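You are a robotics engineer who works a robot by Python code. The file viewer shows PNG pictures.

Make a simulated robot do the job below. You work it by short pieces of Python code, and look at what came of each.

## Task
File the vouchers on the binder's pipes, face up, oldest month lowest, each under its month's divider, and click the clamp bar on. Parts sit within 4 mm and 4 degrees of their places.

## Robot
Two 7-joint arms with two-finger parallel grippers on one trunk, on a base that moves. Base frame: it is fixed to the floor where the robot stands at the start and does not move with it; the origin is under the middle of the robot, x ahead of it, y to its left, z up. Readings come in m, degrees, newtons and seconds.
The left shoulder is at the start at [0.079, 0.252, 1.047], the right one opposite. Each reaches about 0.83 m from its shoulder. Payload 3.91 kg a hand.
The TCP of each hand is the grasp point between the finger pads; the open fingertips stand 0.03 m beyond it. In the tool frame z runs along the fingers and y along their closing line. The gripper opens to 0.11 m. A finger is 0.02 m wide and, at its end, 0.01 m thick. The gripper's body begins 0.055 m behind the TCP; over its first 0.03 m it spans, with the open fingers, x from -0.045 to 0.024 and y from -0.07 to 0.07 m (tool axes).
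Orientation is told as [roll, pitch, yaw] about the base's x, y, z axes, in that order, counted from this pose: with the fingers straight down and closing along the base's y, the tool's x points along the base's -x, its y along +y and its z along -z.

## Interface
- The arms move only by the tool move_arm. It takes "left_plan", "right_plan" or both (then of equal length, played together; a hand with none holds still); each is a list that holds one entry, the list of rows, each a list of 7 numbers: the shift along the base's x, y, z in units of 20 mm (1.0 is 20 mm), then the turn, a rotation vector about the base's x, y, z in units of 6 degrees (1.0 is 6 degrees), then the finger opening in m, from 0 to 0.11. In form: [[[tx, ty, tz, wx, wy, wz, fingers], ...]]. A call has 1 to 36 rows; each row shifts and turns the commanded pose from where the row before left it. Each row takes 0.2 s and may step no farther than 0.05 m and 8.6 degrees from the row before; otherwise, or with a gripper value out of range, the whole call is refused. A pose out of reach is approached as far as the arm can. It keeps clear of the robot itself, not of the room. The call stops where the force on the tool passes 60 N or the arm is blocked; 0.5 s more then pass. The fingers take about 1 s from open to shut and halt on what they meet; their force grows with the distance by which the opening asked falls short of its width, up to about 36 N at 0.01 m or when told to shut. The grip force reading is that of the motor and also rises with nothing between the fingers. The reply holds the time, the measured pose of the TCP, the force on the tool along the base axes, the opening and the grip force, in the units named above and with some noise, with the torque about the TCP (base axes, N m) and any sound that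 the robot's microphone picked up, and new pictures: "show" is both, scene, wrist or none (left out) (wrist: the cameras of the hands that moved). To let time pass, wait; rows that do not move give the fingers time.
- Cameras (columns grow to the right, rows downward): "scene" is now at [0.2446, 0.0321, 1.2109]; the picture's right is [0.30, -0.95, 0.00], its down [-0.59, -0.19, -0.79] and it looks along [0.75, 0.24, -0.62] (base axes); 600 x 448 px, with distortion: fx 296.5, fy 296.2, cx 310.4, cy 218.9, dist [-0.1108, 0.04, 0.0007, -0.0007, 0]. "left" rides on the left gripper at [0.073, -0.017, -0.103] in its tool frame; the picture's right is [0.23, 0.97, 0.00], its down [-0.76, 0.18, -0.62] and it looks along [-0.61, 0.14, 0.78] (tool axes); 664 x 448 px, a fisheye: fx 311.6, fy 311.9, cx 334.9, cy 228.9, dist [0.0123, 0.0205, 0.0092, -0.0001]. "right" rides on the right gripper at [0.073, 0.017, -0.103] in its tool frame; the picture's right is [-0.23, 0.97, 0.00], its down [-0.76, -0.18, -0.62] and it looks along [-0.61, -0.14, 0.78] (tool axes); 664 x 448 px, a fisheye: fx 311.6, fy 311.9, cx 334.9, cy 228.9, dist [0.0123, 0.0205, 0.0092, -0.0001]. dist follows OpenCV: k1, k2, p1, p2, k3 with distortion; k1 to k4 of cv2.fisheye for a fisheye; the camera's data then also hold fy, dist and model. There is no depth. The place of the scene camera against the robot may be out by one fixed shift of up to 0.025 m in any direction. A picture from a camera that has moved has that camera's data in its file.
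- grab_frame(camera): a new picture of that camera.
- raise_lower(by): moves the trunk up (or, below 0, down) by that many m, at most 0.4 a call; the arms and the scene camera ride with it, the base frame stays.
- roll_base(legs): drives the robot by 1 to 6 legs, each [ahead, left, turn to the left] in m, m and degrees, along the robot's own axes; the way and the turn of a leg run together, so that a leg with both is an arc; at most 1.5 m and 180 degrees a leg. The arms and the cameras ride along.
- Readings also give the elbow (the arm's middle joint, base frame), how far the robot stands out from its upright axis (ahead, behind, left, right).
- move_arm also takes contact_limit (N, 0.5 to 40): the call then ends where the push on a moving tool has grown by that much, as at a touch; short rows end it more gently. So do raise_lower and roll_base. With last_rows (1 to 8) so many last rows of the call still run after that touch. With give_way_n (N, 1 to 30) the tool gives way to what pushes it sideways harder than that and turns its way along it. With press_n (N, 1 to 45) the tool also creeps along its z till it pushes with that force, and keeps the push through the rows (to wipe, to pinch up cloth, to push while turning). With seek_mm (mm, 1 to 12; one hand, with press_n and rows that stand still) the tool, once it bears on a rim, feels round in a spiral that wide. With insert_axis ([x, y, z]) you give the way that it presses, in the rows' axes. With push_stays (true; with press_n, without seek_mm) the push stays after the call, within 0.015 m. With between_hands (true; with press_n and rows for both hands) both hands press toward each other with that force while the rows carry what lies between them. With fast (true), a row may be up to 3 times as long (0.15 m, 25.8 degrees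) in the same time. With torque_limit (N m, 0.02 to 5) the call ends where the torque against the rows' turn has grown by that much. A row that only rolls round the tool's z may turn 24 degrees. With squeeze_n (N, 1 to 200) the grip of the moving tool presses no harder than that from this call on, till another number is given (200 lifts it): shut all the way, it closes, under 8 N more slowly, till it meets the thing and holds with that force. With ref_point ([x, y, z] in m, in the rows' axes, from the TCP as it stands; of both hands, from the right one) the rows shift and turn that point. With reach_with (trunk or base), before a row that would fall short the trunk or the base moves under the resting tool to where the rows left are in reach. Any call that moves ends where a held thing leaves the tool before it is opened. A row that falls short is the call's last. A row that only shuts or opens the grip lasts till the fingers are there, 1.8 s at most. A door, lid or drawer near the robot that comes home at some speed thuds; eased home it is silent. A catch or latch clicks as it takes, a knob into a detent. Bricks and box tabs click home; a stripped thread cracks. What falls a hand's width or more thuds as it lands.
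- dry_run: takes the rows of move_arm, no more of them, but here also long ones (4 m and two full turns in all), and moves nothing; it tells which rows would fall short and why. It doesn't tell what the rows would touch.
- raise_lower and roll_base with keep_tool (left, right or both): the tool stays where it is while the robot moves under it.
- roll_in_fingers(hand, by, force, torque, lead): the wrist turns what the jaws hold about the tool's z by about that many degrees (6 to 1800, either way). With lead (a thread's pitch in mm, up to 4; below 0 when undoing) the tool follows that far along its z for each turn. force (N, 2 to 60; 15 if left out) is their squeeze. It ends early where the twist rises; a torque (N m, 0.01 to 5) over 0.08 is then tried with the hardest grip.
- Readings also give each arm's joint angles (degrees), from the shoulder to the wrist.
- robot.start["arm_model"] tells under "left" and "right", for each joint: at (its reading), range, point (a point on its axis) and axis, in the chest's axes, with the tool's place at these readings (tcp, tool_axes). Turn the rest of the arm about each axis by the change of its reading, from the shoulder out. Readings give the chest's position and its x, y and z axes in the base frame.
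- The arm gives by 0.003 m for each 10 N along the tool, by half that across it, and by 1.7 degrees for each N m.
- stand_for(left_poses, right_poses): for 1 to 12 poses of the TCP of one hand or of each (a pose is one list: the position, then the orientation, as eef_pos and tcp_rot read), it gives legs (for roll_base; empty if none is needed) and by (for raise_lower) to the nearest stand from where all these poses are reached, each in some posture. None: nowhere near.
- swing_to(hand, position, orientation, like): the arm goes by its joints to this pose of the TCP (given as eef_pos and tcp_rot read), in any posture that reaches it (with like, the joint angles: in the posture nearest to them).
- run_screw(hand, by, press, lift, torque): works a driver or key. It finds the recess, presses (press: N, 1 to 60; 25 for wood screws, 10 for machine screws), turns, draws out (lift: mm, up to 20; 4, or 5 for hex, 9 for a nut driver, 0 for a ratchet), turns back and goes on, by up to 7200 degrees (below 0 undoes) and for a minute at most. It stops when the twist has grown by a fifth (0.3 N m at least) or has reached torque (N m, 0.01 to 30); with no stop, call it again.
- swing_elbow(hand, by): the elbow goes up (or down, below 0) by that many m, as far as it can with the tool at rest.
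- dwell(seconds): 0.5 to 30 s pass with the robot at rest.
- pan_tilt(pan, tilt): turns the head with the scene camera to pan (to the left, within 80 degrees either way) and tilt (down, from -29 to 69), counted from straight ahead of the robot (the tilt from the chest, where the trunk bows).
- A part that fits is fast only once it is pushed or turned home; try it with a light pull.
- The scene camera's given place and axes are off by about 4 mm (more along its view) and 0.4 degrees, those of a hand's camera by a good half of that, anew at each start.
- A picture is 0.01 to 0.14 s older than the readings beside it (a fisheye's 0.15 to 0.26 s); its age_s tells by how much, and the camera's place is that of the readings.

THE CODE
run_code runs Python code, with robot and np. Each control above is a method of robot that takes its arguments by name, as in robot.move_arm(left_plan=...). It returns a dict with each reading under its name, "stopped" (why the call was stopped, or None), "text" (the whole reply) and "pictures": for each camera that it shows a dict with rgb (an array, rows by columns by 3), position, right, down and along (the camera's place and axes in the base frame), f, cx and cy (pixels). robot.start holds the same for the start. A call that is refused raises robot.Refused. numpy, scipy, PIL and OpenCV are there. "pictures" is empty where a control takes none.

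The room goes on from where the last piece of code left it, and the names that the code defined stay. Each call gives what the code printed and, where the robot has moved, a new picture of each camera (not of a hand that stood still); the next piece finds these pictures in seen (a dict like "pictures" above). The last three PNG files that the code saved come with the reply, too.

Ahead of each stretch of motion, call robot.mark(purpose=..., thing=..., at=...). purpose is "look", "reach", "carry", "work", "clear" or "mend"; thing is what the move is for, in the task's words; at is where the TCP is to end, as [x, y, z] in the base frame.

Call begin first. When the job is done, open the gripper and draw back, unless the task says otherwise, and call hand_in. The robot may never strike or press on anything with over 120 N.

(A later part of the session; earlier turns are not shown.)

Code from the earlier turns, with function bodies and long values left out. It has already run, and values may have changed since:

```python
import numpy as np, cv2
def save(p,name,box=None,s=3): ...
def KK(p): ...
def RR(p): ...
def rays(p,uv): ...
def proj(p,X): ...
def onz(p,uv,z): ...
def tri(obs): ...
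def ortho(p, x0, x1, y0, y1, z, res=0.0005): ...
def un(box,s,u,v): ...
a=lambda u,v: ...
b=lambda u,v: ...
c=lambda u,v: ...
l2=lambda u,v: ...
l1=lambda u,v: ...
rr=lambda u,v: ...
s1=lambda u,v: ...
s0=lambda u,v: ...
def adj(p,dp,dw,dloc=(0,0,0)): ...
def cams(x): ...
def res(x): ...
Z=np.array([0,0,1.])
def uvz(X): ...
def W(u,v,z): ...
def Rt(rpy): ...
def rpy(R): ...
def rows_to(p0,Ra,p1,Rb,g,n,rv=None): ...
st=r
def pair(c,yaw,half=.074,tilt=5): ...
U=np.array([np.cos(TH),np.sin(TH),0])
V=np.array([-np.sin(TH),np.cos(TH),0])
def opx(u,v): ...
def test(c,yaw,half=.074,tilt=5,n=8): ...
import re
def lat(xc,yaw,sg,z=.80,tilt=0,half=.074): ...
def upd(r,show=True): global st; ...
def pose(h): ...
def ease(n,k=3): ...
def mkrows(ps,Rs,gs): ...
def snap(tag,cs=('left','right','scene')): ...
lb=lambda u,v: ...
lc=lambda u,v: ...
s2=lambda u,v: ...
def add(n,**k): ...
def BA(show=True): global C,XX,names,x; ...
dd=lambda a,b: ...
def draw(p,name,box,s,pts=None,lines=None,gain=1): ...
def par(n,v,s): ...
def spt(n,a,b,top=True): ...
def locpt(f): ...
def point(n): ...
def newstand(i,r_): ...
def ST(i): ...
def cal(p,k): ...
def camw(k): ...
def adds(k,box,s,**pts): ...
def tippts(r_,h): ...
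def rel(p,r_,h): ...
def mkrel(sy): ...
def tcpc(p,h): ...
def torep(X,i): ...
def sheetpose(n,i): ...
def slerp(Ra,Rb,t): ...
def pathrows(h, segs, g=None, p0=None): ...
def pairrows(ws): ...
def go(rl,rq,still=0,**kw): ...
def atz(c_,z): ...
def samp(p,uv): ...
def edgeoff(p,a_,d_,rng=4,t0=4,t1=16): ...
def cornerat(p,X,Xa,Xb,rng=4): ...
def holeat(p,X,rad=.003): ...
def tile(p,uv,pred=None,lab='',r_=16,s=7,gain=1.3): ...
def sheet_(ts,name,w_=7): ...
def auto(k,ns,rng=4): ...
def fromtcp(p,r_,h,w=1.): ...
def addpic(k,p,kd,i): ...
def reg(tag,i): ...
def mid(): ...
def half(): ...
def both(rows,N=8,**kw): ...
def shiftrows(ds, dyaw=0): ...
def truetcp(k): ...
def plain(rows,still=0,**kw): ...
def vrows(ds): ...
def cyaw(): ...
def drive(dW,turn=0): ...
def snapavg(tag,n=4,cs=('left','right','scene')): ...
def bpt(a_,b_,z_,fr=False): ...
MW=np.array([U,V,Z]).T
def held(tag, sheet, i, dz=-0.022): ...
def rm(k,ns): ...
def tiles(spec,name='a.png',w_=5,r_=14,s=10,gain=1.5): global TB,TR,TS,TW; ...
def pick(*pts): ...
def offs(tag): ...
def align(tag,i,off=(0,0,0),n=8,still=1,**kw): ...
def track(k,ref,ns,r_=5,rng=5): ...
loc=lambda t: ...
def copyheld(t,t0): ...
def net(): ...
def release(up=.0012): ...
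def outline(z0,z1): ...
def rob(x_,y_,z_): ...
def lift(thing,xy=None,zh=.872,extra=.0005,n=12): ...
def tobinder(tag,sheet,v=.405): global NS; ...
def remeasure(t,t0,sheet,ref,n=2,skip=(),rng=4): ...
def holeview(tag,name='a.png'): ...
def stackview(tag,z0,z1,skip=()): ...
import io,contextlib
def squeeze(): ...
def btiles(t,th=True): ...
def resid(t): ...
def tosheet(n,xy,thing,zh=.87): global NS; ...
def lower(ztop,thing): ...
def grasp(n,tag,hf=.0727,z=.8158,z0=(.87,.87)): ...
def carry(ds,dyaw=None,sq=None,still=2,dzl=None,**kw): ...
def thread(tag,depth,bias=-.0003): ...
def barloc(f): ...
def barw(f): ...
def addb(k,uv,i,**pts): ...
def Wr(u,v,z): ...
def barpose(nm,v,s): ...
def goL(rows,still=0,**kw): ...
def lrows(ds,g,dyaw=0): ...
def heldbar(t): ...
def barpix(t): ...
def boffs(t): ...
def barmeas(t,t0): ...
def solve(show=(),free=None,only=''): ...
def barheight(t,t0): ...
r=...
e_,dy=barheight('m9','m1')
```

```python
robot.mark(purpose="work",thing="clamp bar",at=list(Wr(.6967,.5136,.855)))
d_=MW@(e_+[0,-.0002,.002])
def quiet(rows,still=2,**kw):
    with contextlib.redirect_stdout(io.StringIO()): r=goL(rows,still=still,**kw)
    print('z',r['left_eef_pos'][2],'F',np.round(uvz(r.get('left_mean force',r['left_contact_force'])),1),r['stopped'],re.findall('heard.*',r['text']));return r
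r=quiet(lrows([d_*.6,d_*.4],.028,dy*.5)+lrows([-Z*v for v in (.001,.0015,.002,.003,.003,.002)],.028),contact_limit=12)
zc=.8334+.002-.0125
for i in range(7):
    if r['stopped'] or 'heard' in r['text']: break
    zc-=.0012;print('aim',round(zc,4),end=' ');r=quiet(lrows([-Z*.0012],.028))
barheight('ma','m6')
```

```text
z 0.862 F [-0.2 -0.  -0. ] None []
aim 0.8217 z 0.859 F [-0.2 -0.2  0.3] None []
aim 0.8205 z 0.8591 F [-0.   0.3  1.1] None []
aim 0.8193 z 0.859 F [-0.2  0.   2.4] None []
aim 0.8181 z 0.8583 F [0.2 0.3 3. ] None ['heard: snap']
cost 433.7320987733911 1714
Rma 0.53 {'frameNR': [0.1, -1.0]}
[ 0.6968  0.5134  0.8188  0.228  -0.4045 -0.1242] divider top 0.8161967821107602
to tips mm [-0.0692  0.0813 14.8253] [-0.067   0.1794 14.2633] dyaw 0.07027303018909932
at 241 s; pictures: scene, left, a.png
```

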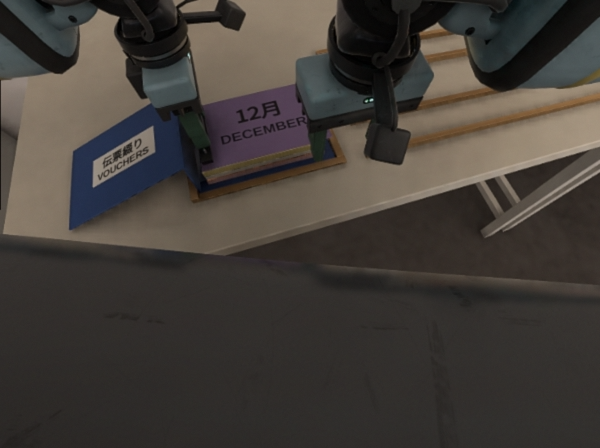

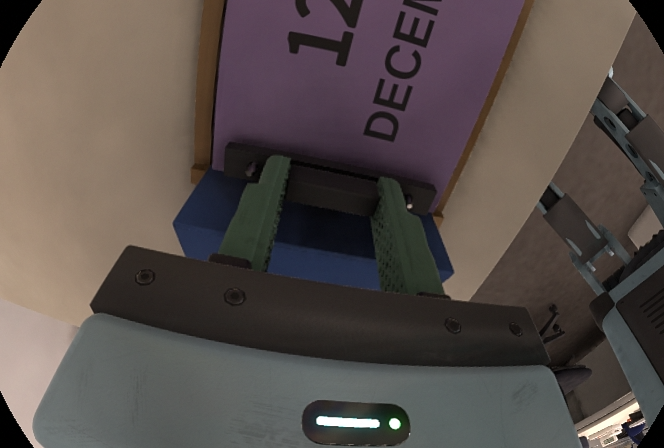

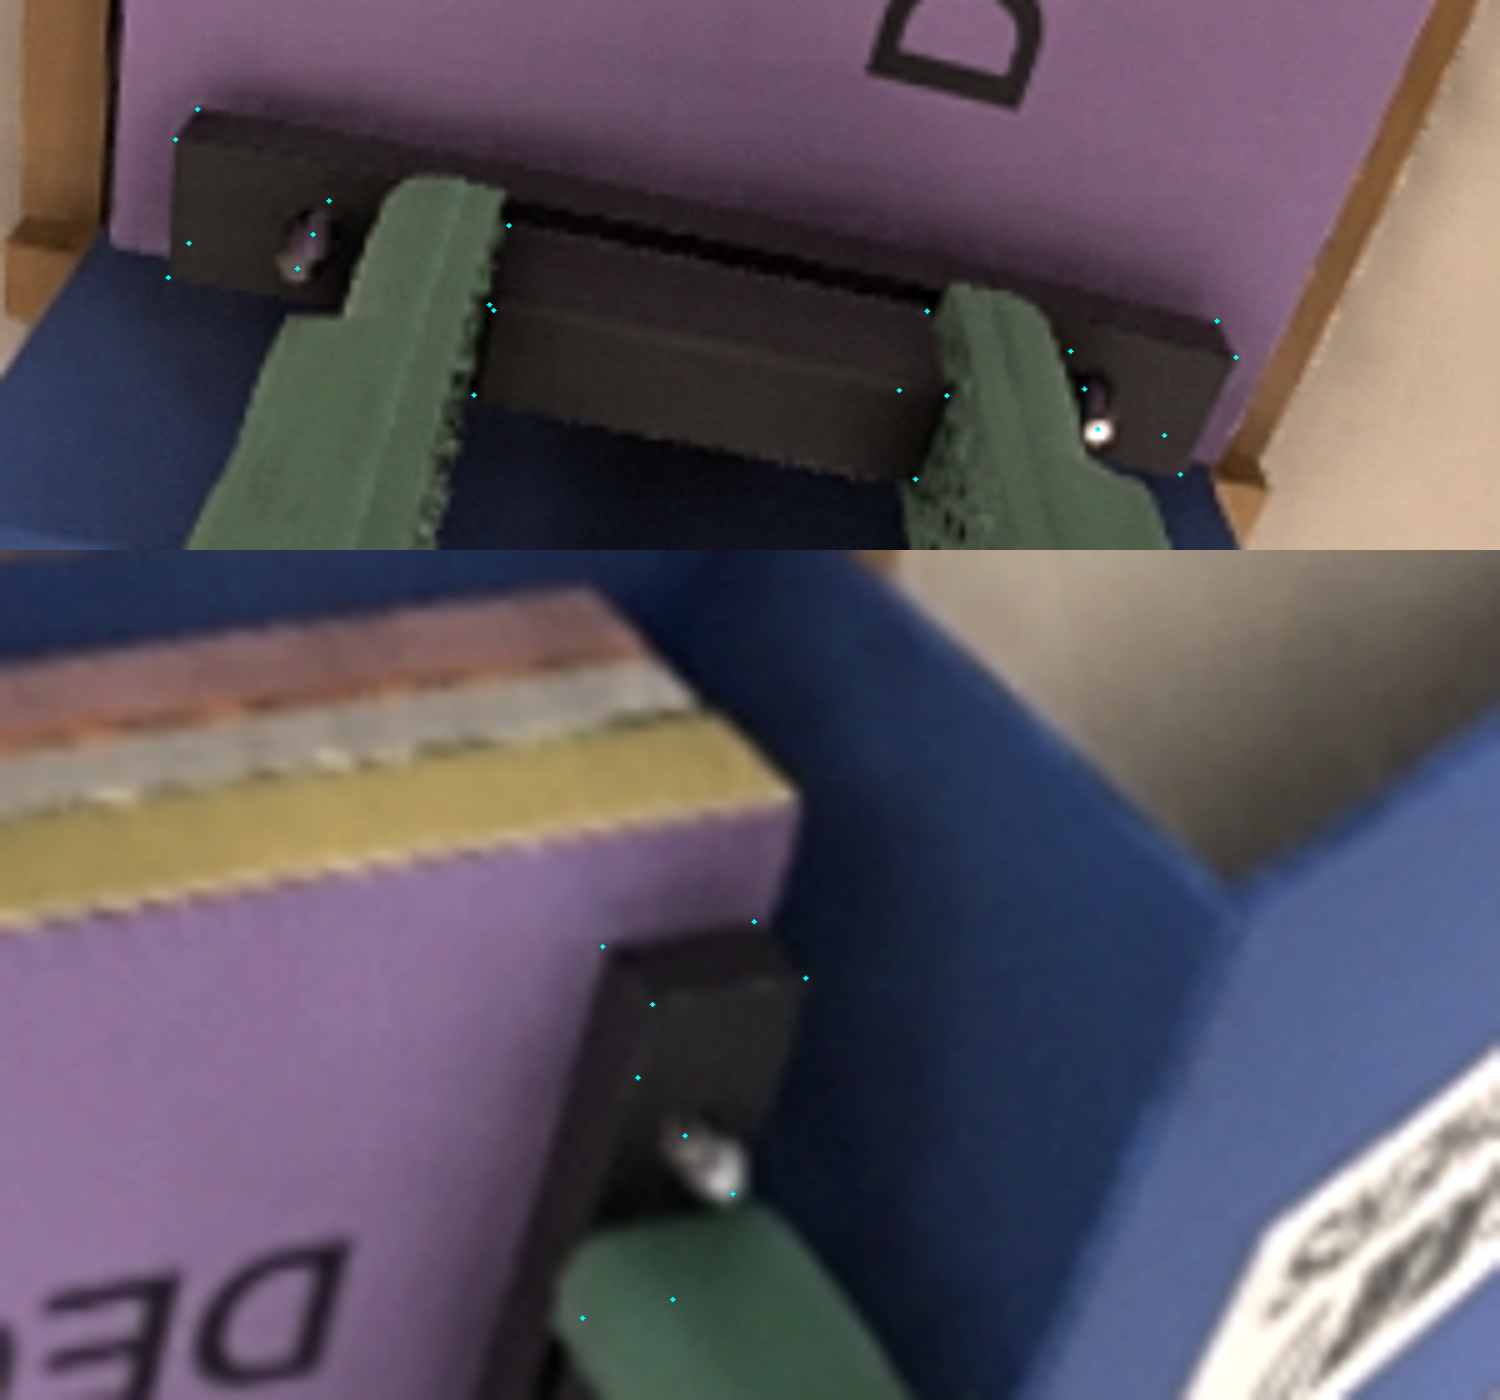

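```python
r=quiet(lrows([Z*.001,Z*.0008,Z*.0005],.028),still=3)
barheight('mb','ma')
```

```text
z 0.8583 F [-0.8 -2.7  0.4] None []
cost 443.40634173250623 1744
Rma 0.53 {'frameNR': [0.1, -1.0]}
[ 0.6968  0.5134  0.819   0.2226 -0.3922 -0.1307] divider top 0.8161967821107602
to tips mm [-0.075   0.0977 14.7062] [-0.0729  0.2048 14.1615] dyaw 0.07671128687507182
at 242 s; pictures: scene, a.png
```

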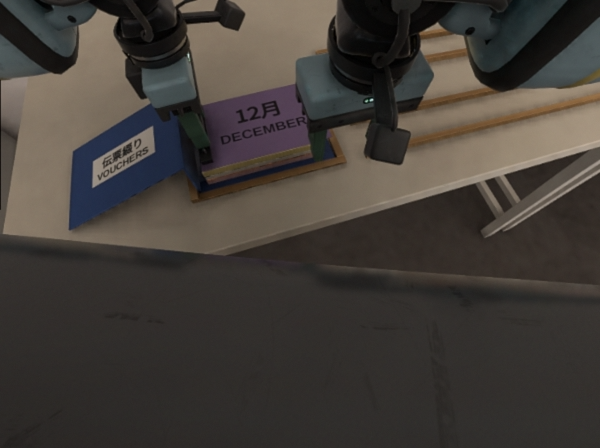

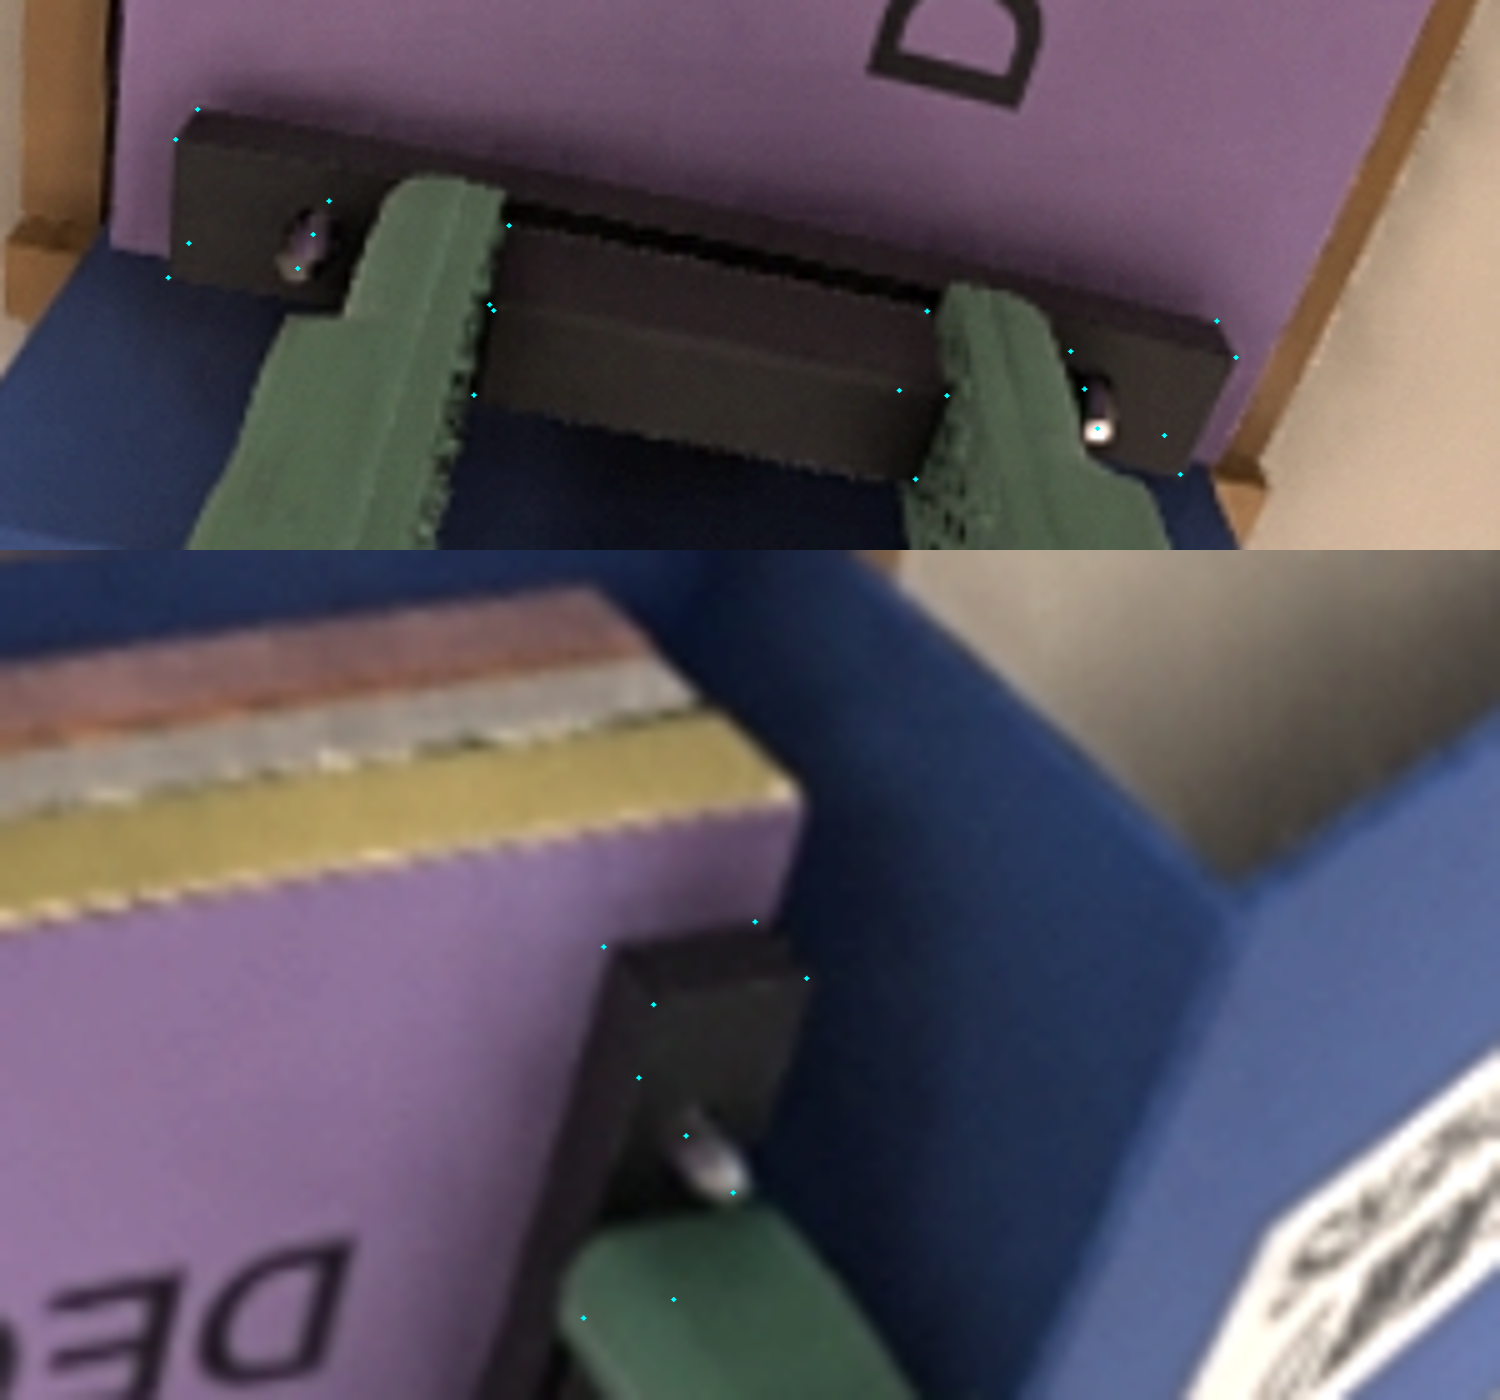

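```python
r=quiet(lrows([W(0,-.0002,.0006),W(0,-.0001,.0005)],.028),still=3)
barheight('mc','ma')
```

```text
z 0.8584 F [-0.2 -0.9 -4.6] None []
cost 453.77303643030837 1774
Rma 0.53 {'frameNR': [0.1, -1.0]}
Rmc 0.52 {'frameNR': [0.1, -0.9]}
[ 0.6968  0.5134  0.8188  0.2286 -0.3935 -0.131 ] divider top 0.8161967821107602
to tips mm [-0.0517  0.0602 14.8223] [-0.0496  0.1677 14.2757] dyaw 0.07697449009816223
at 244 s; pictures: scene, a.png
```

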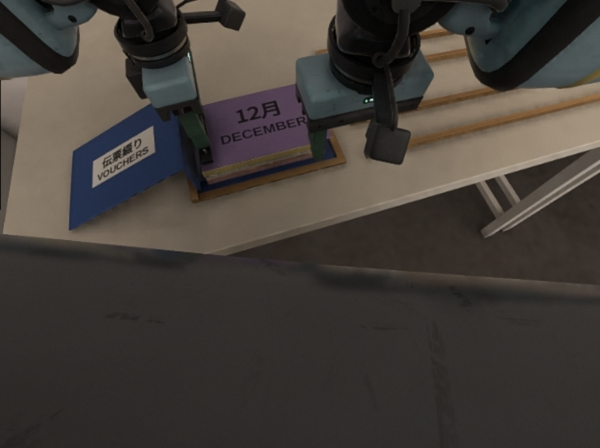

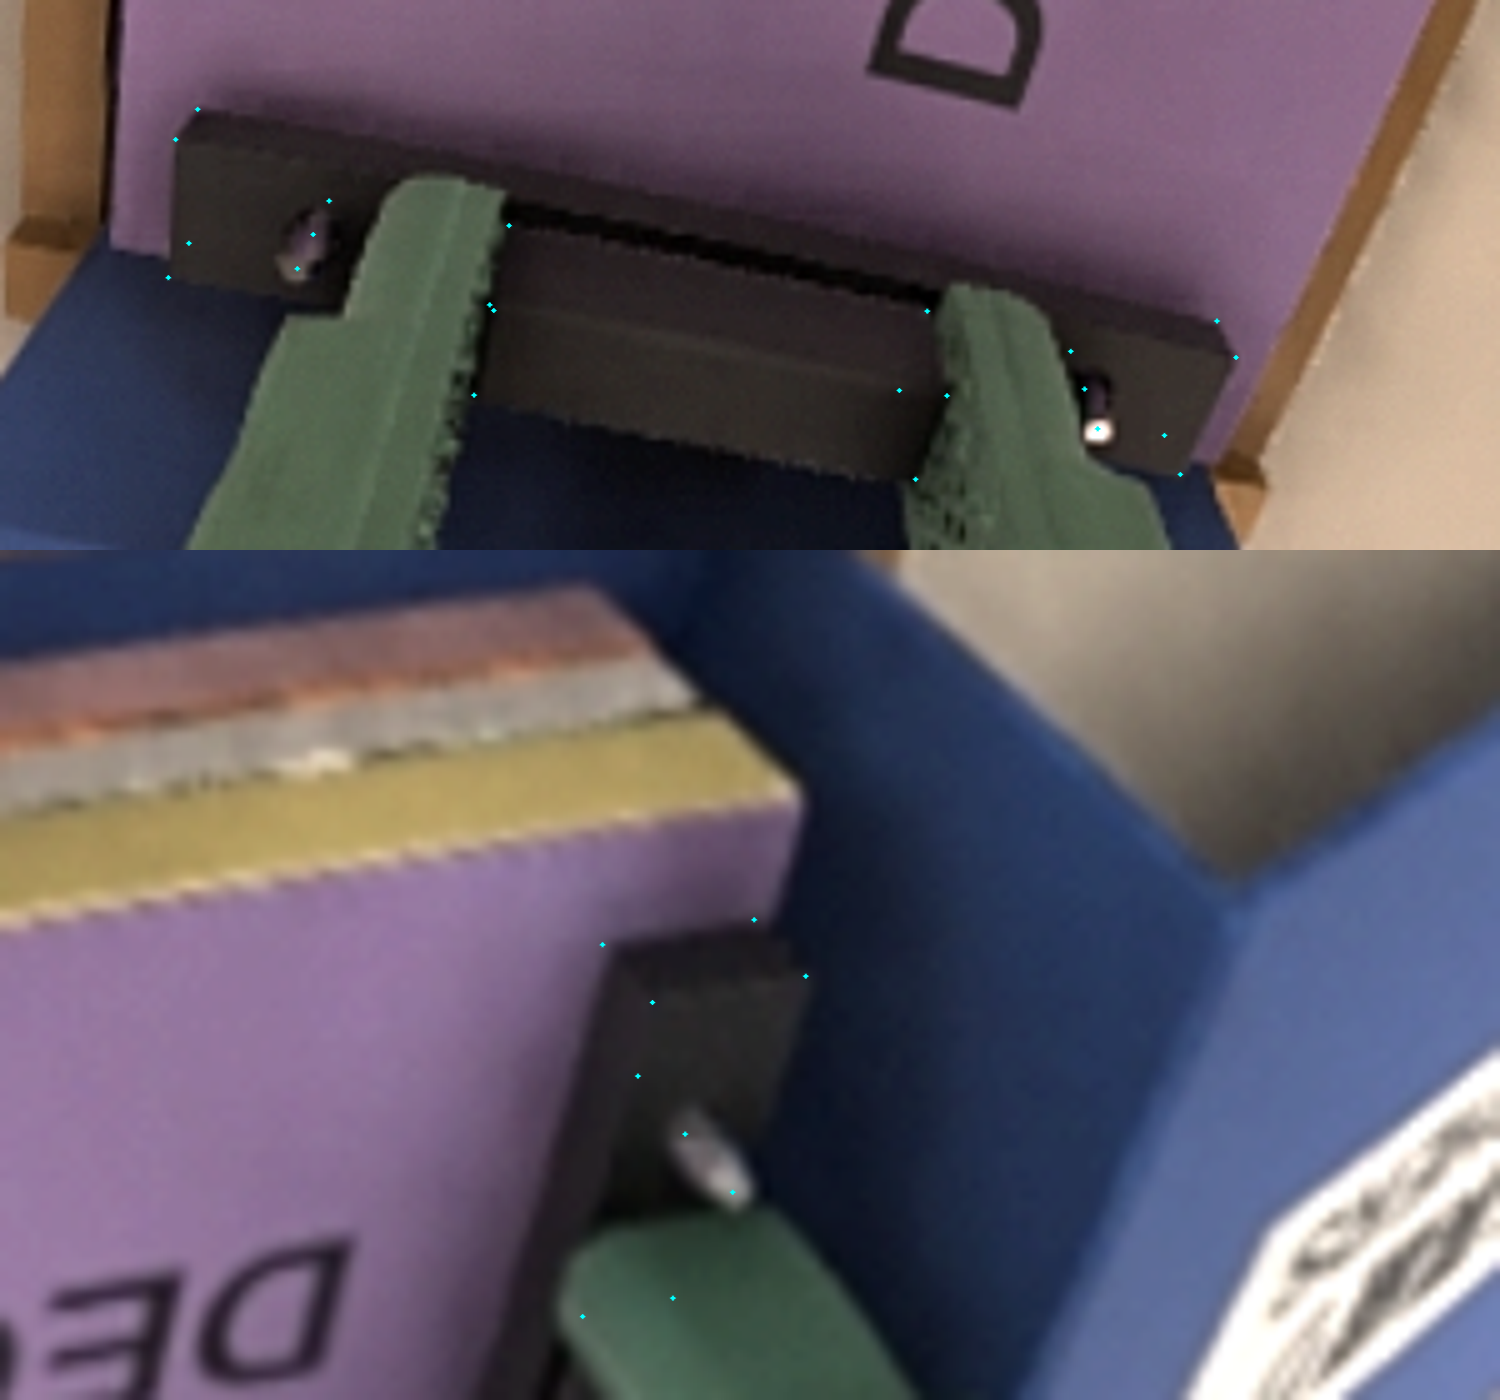

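```python
print(pose('left')); print(pose('right'))
```

```text
(array([0.4495, 0.7425, 0.8584]), array([[ 0.3811, -0.9245,  0.0013],
       [-0.9245, -0.3811, -0.0032],
       [ 0.0035,  0.    , -1.    ]]))
(array([0.4021, 0.5339, 0.8951]), array([[-0.9196, -0.376 ,  0.1136],
       [-0.3734,  0.9266,  0.0442],
       [-0.1219, -0.0017, -0.9925]]))
at 244 s; pictures: none, as the robot has not moved
```

```python
pL,RL=pose('left')
robot.mark(purpose="clear",thing="clamp bar",at=[float(x) for x in pL+np.array([0,0,0.055])])
r=quiet(lrows([[0,0,-0.0015]],0.028),still=2)
print(r['text'][:900])
```

```text
z 0.8584 F [-0.5  0.8 -3.6] None []
t: 244.2
left_eef_pos: [0.4495, 0.7425, 0.8584]
left_tcp_rot: [0.0, 0.2, 112.4]
left_contact_force: [-0.5, -0.1, -3.2]
left_mean force: [-0.75, 0.51, -3.62]
left_ft_torque: [0.02, 0.01, 0.02]
left_grip_width: 0.0429
left_grip_force: 35.9
left_joint angles: [115.5, 45.1, -80.4, 113.2, -93.4, 95.8, 0.0]
left_elbow: [0.306, 1.0136, 1.0187]
right_eef_pos: [0.402, 0.5339, 0.895]
right_tcp_rot: [-0.1, -7.0, 22.1]
right_contact_force: [-0.8, -0.3, -0.4]
right_mean force: [-0.42, 0.18, -0.1]
right_ft_torque: [-0.01, -0.01, 0.0]
right_grip_width: 0.061
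right_grip_force: 0.0
right_joint angles: [122.5, 18.3, -82.7, 112.7, -94.6, 94.6, -108.3]
right_elbow: [0.3749, 0.2197, 1.0454]
left joints allow a turn about the tool's z of: [170.0, -170.0]
trunk travel left (down, up): [-0.309, 0.206]
robot x, y, heading: [-0.0305, 0.5466, -0.2]
stands out: [0.547, 0.314, 0.535, 0.386]
chest position: [0.0323,
at 244 s; pictures: scene
```

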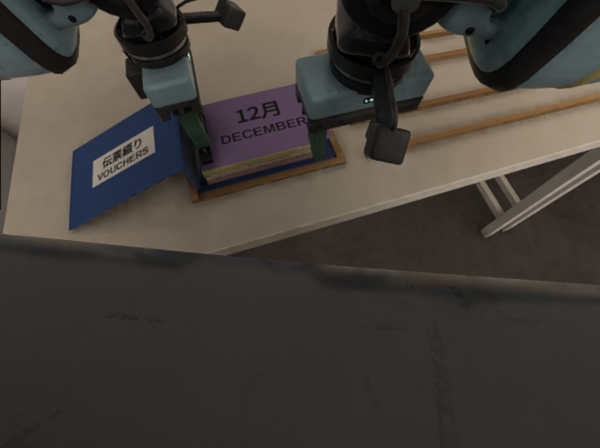

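```python
r=quiet(lrows([[0,0,-0.0015]],0.028),still=3)
print(r['text'][:400])
```

```text
z 0.8583 F [-0.1  0.4  1.7] None []
t: 245.1
left_eef_pos: [0.4495, 0.7425, 0.8583]
left_tcp_rot: [0.0, 0.2, 112.4]
left_contact_force: [-1.0, 0.6, 2.8]
left_mean force: [-0.29, 0.36, 1.71]
left_ft_torque: [0.0, 0.0, -0.01]
left_grip_width: 0.0429
left_grip_force: 36.2
left_joint angles: [115.5, 45.1, -80.4, 113.2, -93.4, 95.8, 0.0]
left_elbow: [0.306, 1.0136, 1.0187]
right_eef_pos: [0.4018, 0.5338, 0.8951]
right_tcp_rot: [-0.1, -7.
at 245 s; pictures: scene
```

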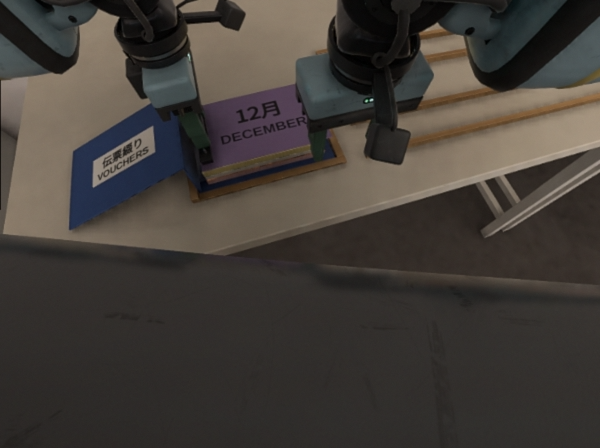

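```python
r=quiet([[0,0,0,0,0,0,0.049]],still=2)
print(r['text'][:300])
o=snap('rel1',('left',))
from PIL import Image
Image.fromarray(o['left']['rgb']).resize((1328,896),Image.LANCZOS).save('rel1.png')
```

```text
z 0.8582 F [0.2 0.2 2.6] None []
t: 246.3
left_eef_pos: [0.4495, 0.7424, 0.8582]
left_tcp_rot: [0.0, 0.2, 112.3]
left_contact_force: [0.2, 0.4, 2.8]
left_mean force: [0.08, 0.3, 2.56]
left_ft_torque: [0.03, 0.02, -0.04]
left_grip_width: 0.0488
left_grip_force: 0.1
left_joint angles: [115.5, 45.1, -80.4, 113.2, -93.4, 95.8, -0.1]
le
at 246 s; pictures: scene, left, rel1.png
```

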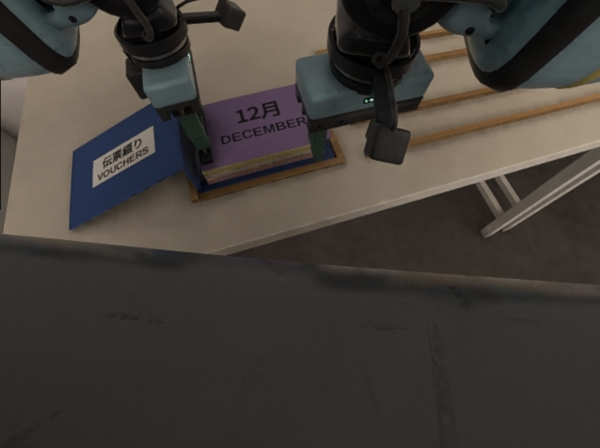

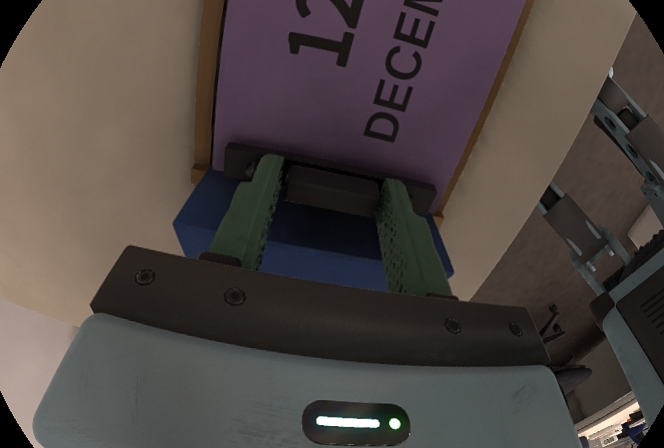

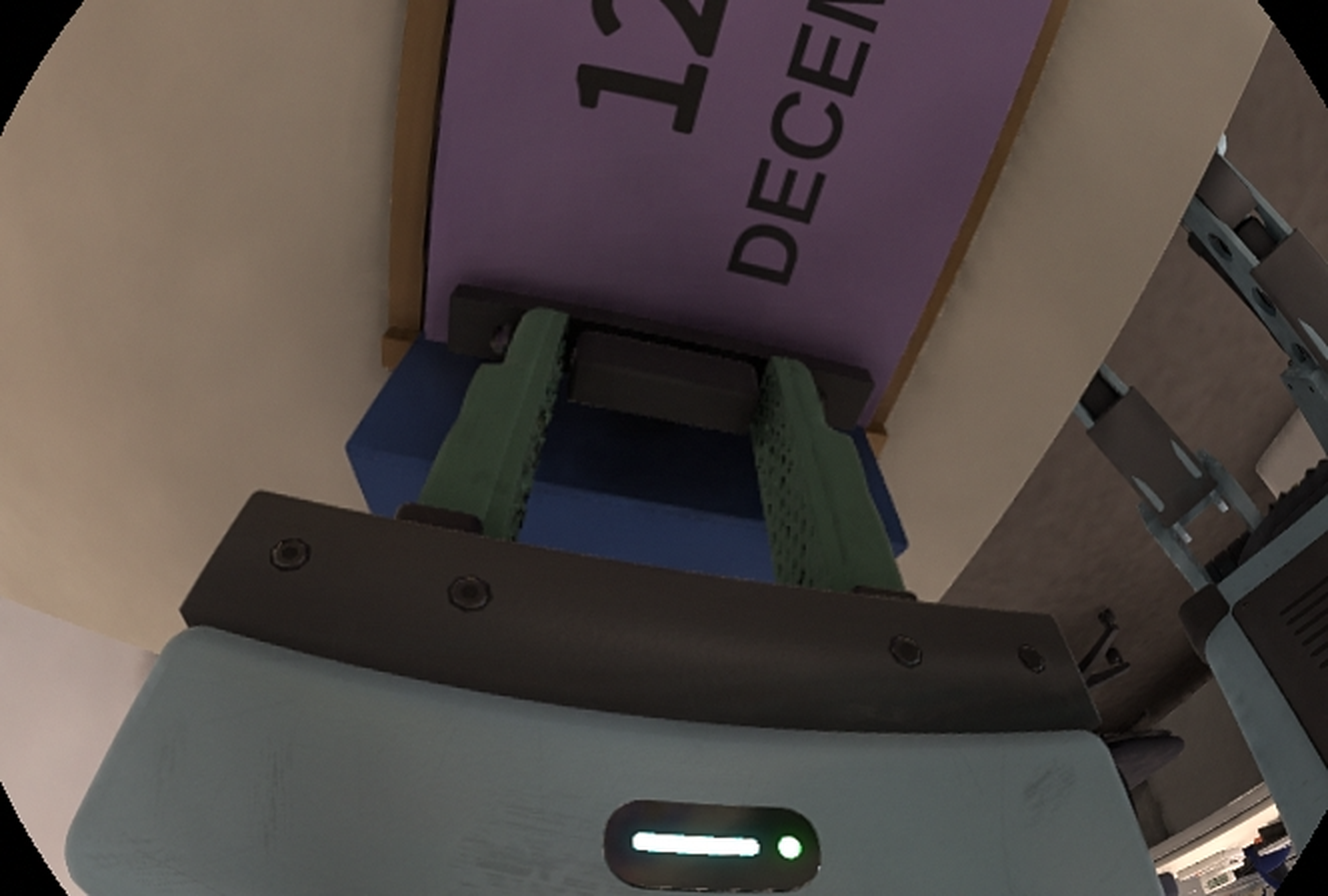

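```python
pL,RL=pose('left');pR,RR=pose('right')
endL=pL+0.115*Z-0.075*U+0.02*V
endR=pR+0.08*Z-0.04*V
robot.mark(purpose="clear",thing="clamp bar",at=[float(x) for x in endL])
rl=pathrows('left',[(pL+0.02*Z,RL,3),(pL+0.06*Z,RL,3),(endL,RL,4)],g=0.049)
for i in range(6,len(rl)): rl[i][6]=0.07
rq=pathrows('right',[(endR,RR,10)],g=0.061)
r=go(rl,rq)
print(re.findall('heard.*',r['text']),r['stopped'])
```

```text
t 249.2 stopped: None
left [0.3723, 0.7337, 0.9706] [0.0, 0.2, 112.4] uvz [0.6229 0.5376 0.9706] F [0.3 0.3 0.1] T [-0.02 -0.02  0.01] g 0.0696 0.0
right [0.4189, 0.496, 0.9744] [-0.1, -7.0, 22.1] uvz [0.5758 0.2999 0.9744] F [0.  0.1 0.4] T [-0.01 -0.02  0.03] g 0.061 0.1
   left joints allow a turn about the tool's z of: [180.0, -160.0]
   right joints allow a turn about the tool's z of: [300.0, -50.0]
   robot x, y, heading: [-0.0305, 0.5466, -0.2]
   chest position: [0.0321, 0.548, 1.0571]
[] None
at 249 s; pictures: scene, right, left
```

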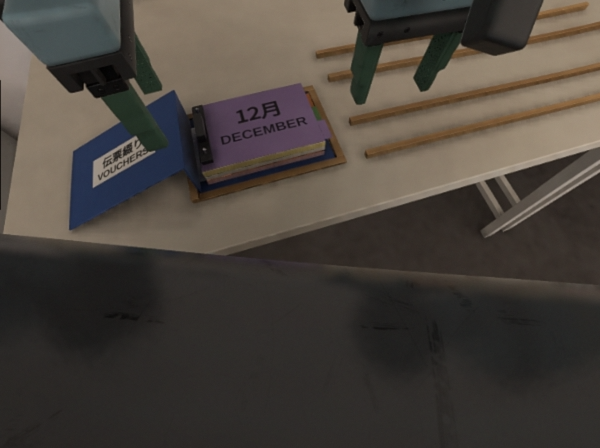

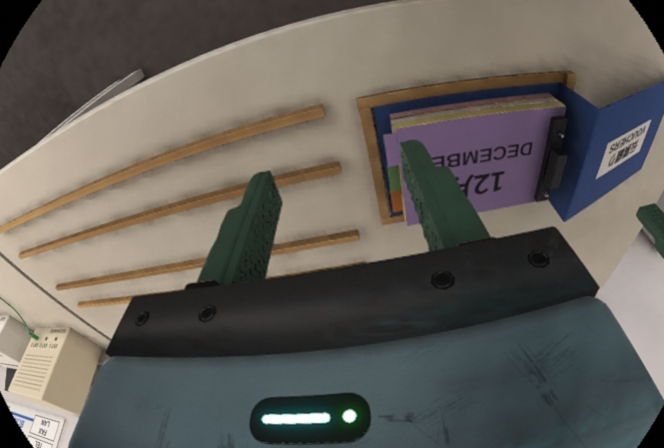

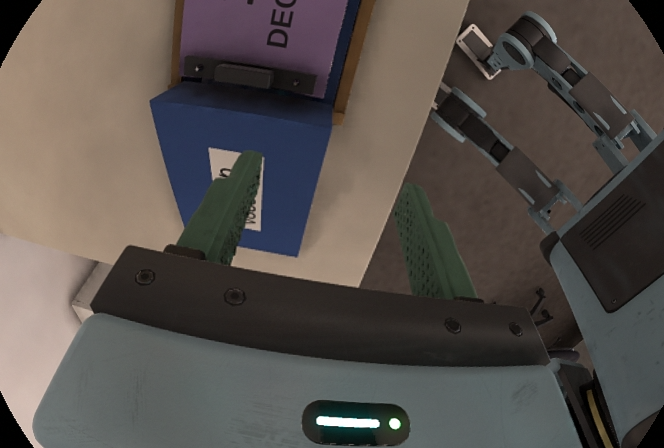

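```python
def avg(c,n=6):
    return np.mean([robot.grab_frame(camera=c)['pictures'][c]['rgb'].astype(float) for _ in range(n)],0)
def crop(a,box,s,name,gain=1.8):
    im=Image.fromarray(np.clip(a*gain,0,255).astype(np.uint8)).crop(box)
    im.resize((im.width*s,im.height*s),Image.LANCZOS).save(name)
crop(avg('scene'),(160,70,360,215),6,'f_s.png')
crop(avg('left'),(150,10,380,140),6,'f_l.png',2.2)
crop(avg('right'),(350,60,600,240),5,'f_r.png')
```

```text
at 249 s; pictures: f_s.png, f_l.png, f_r.png
```

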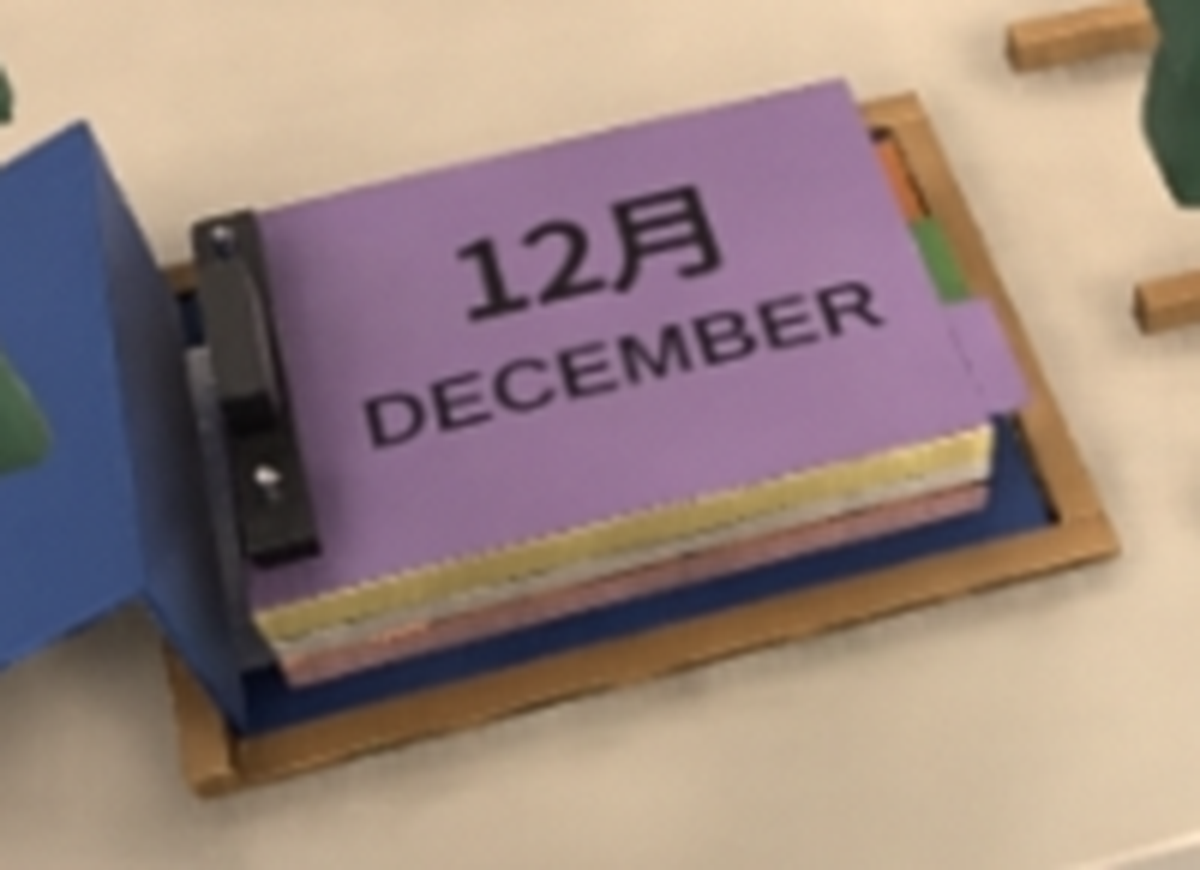

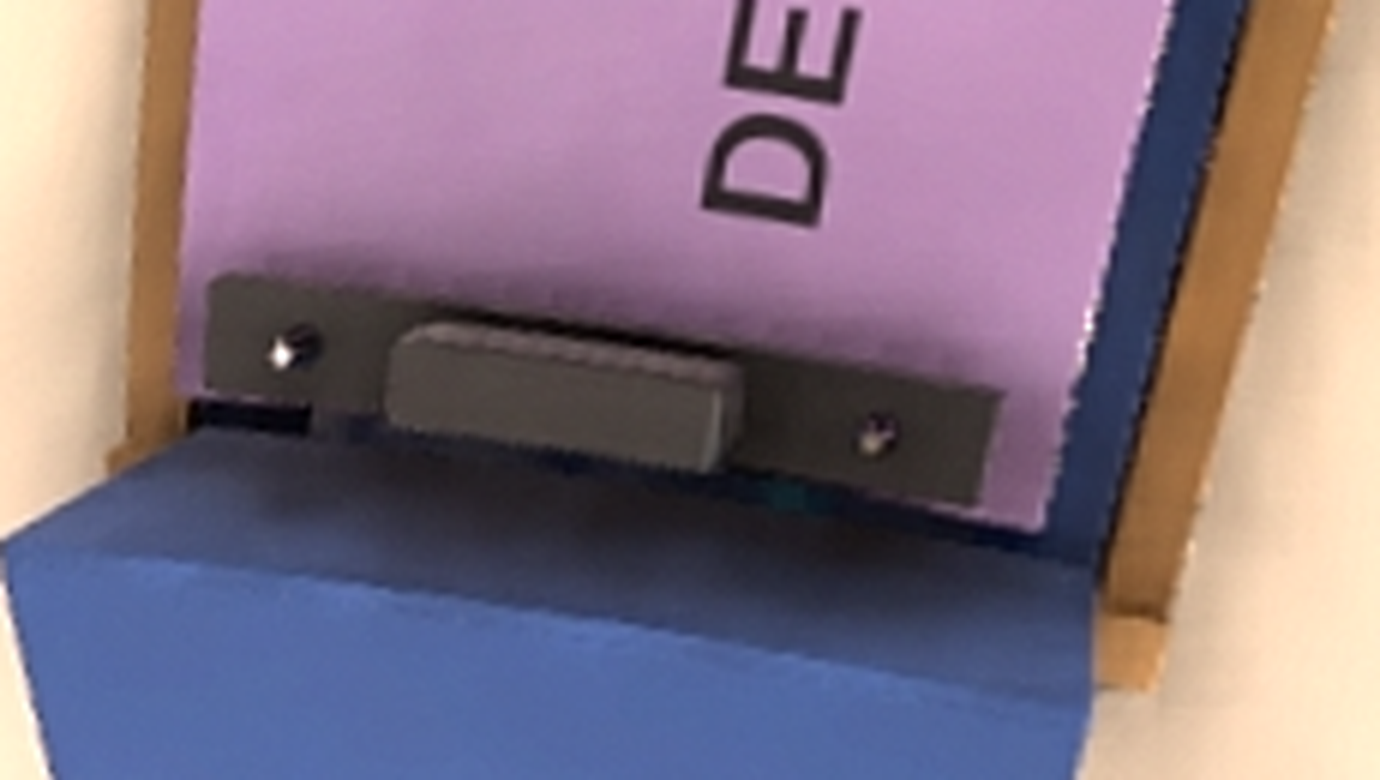

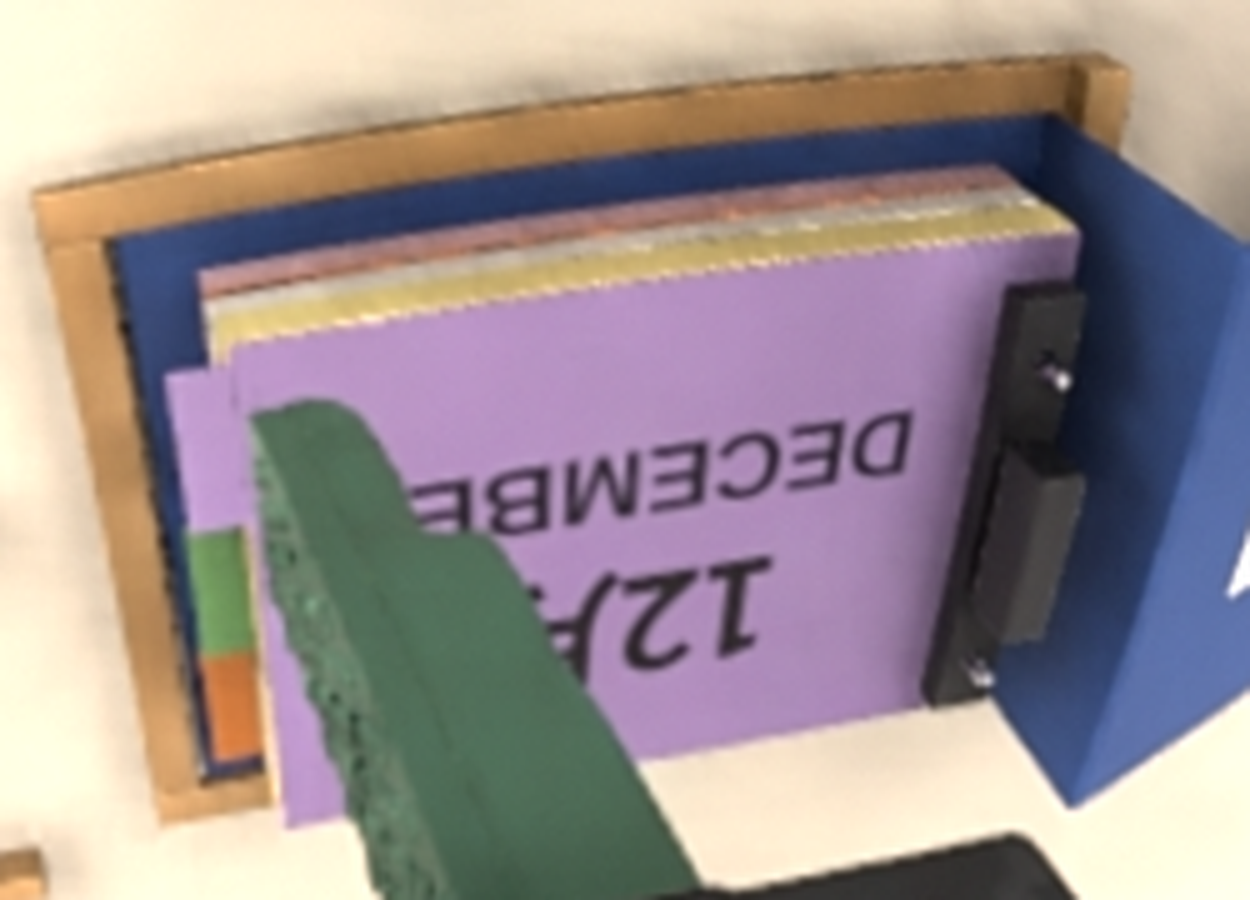

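Request:
hand_in()

```text
Handed in.
```

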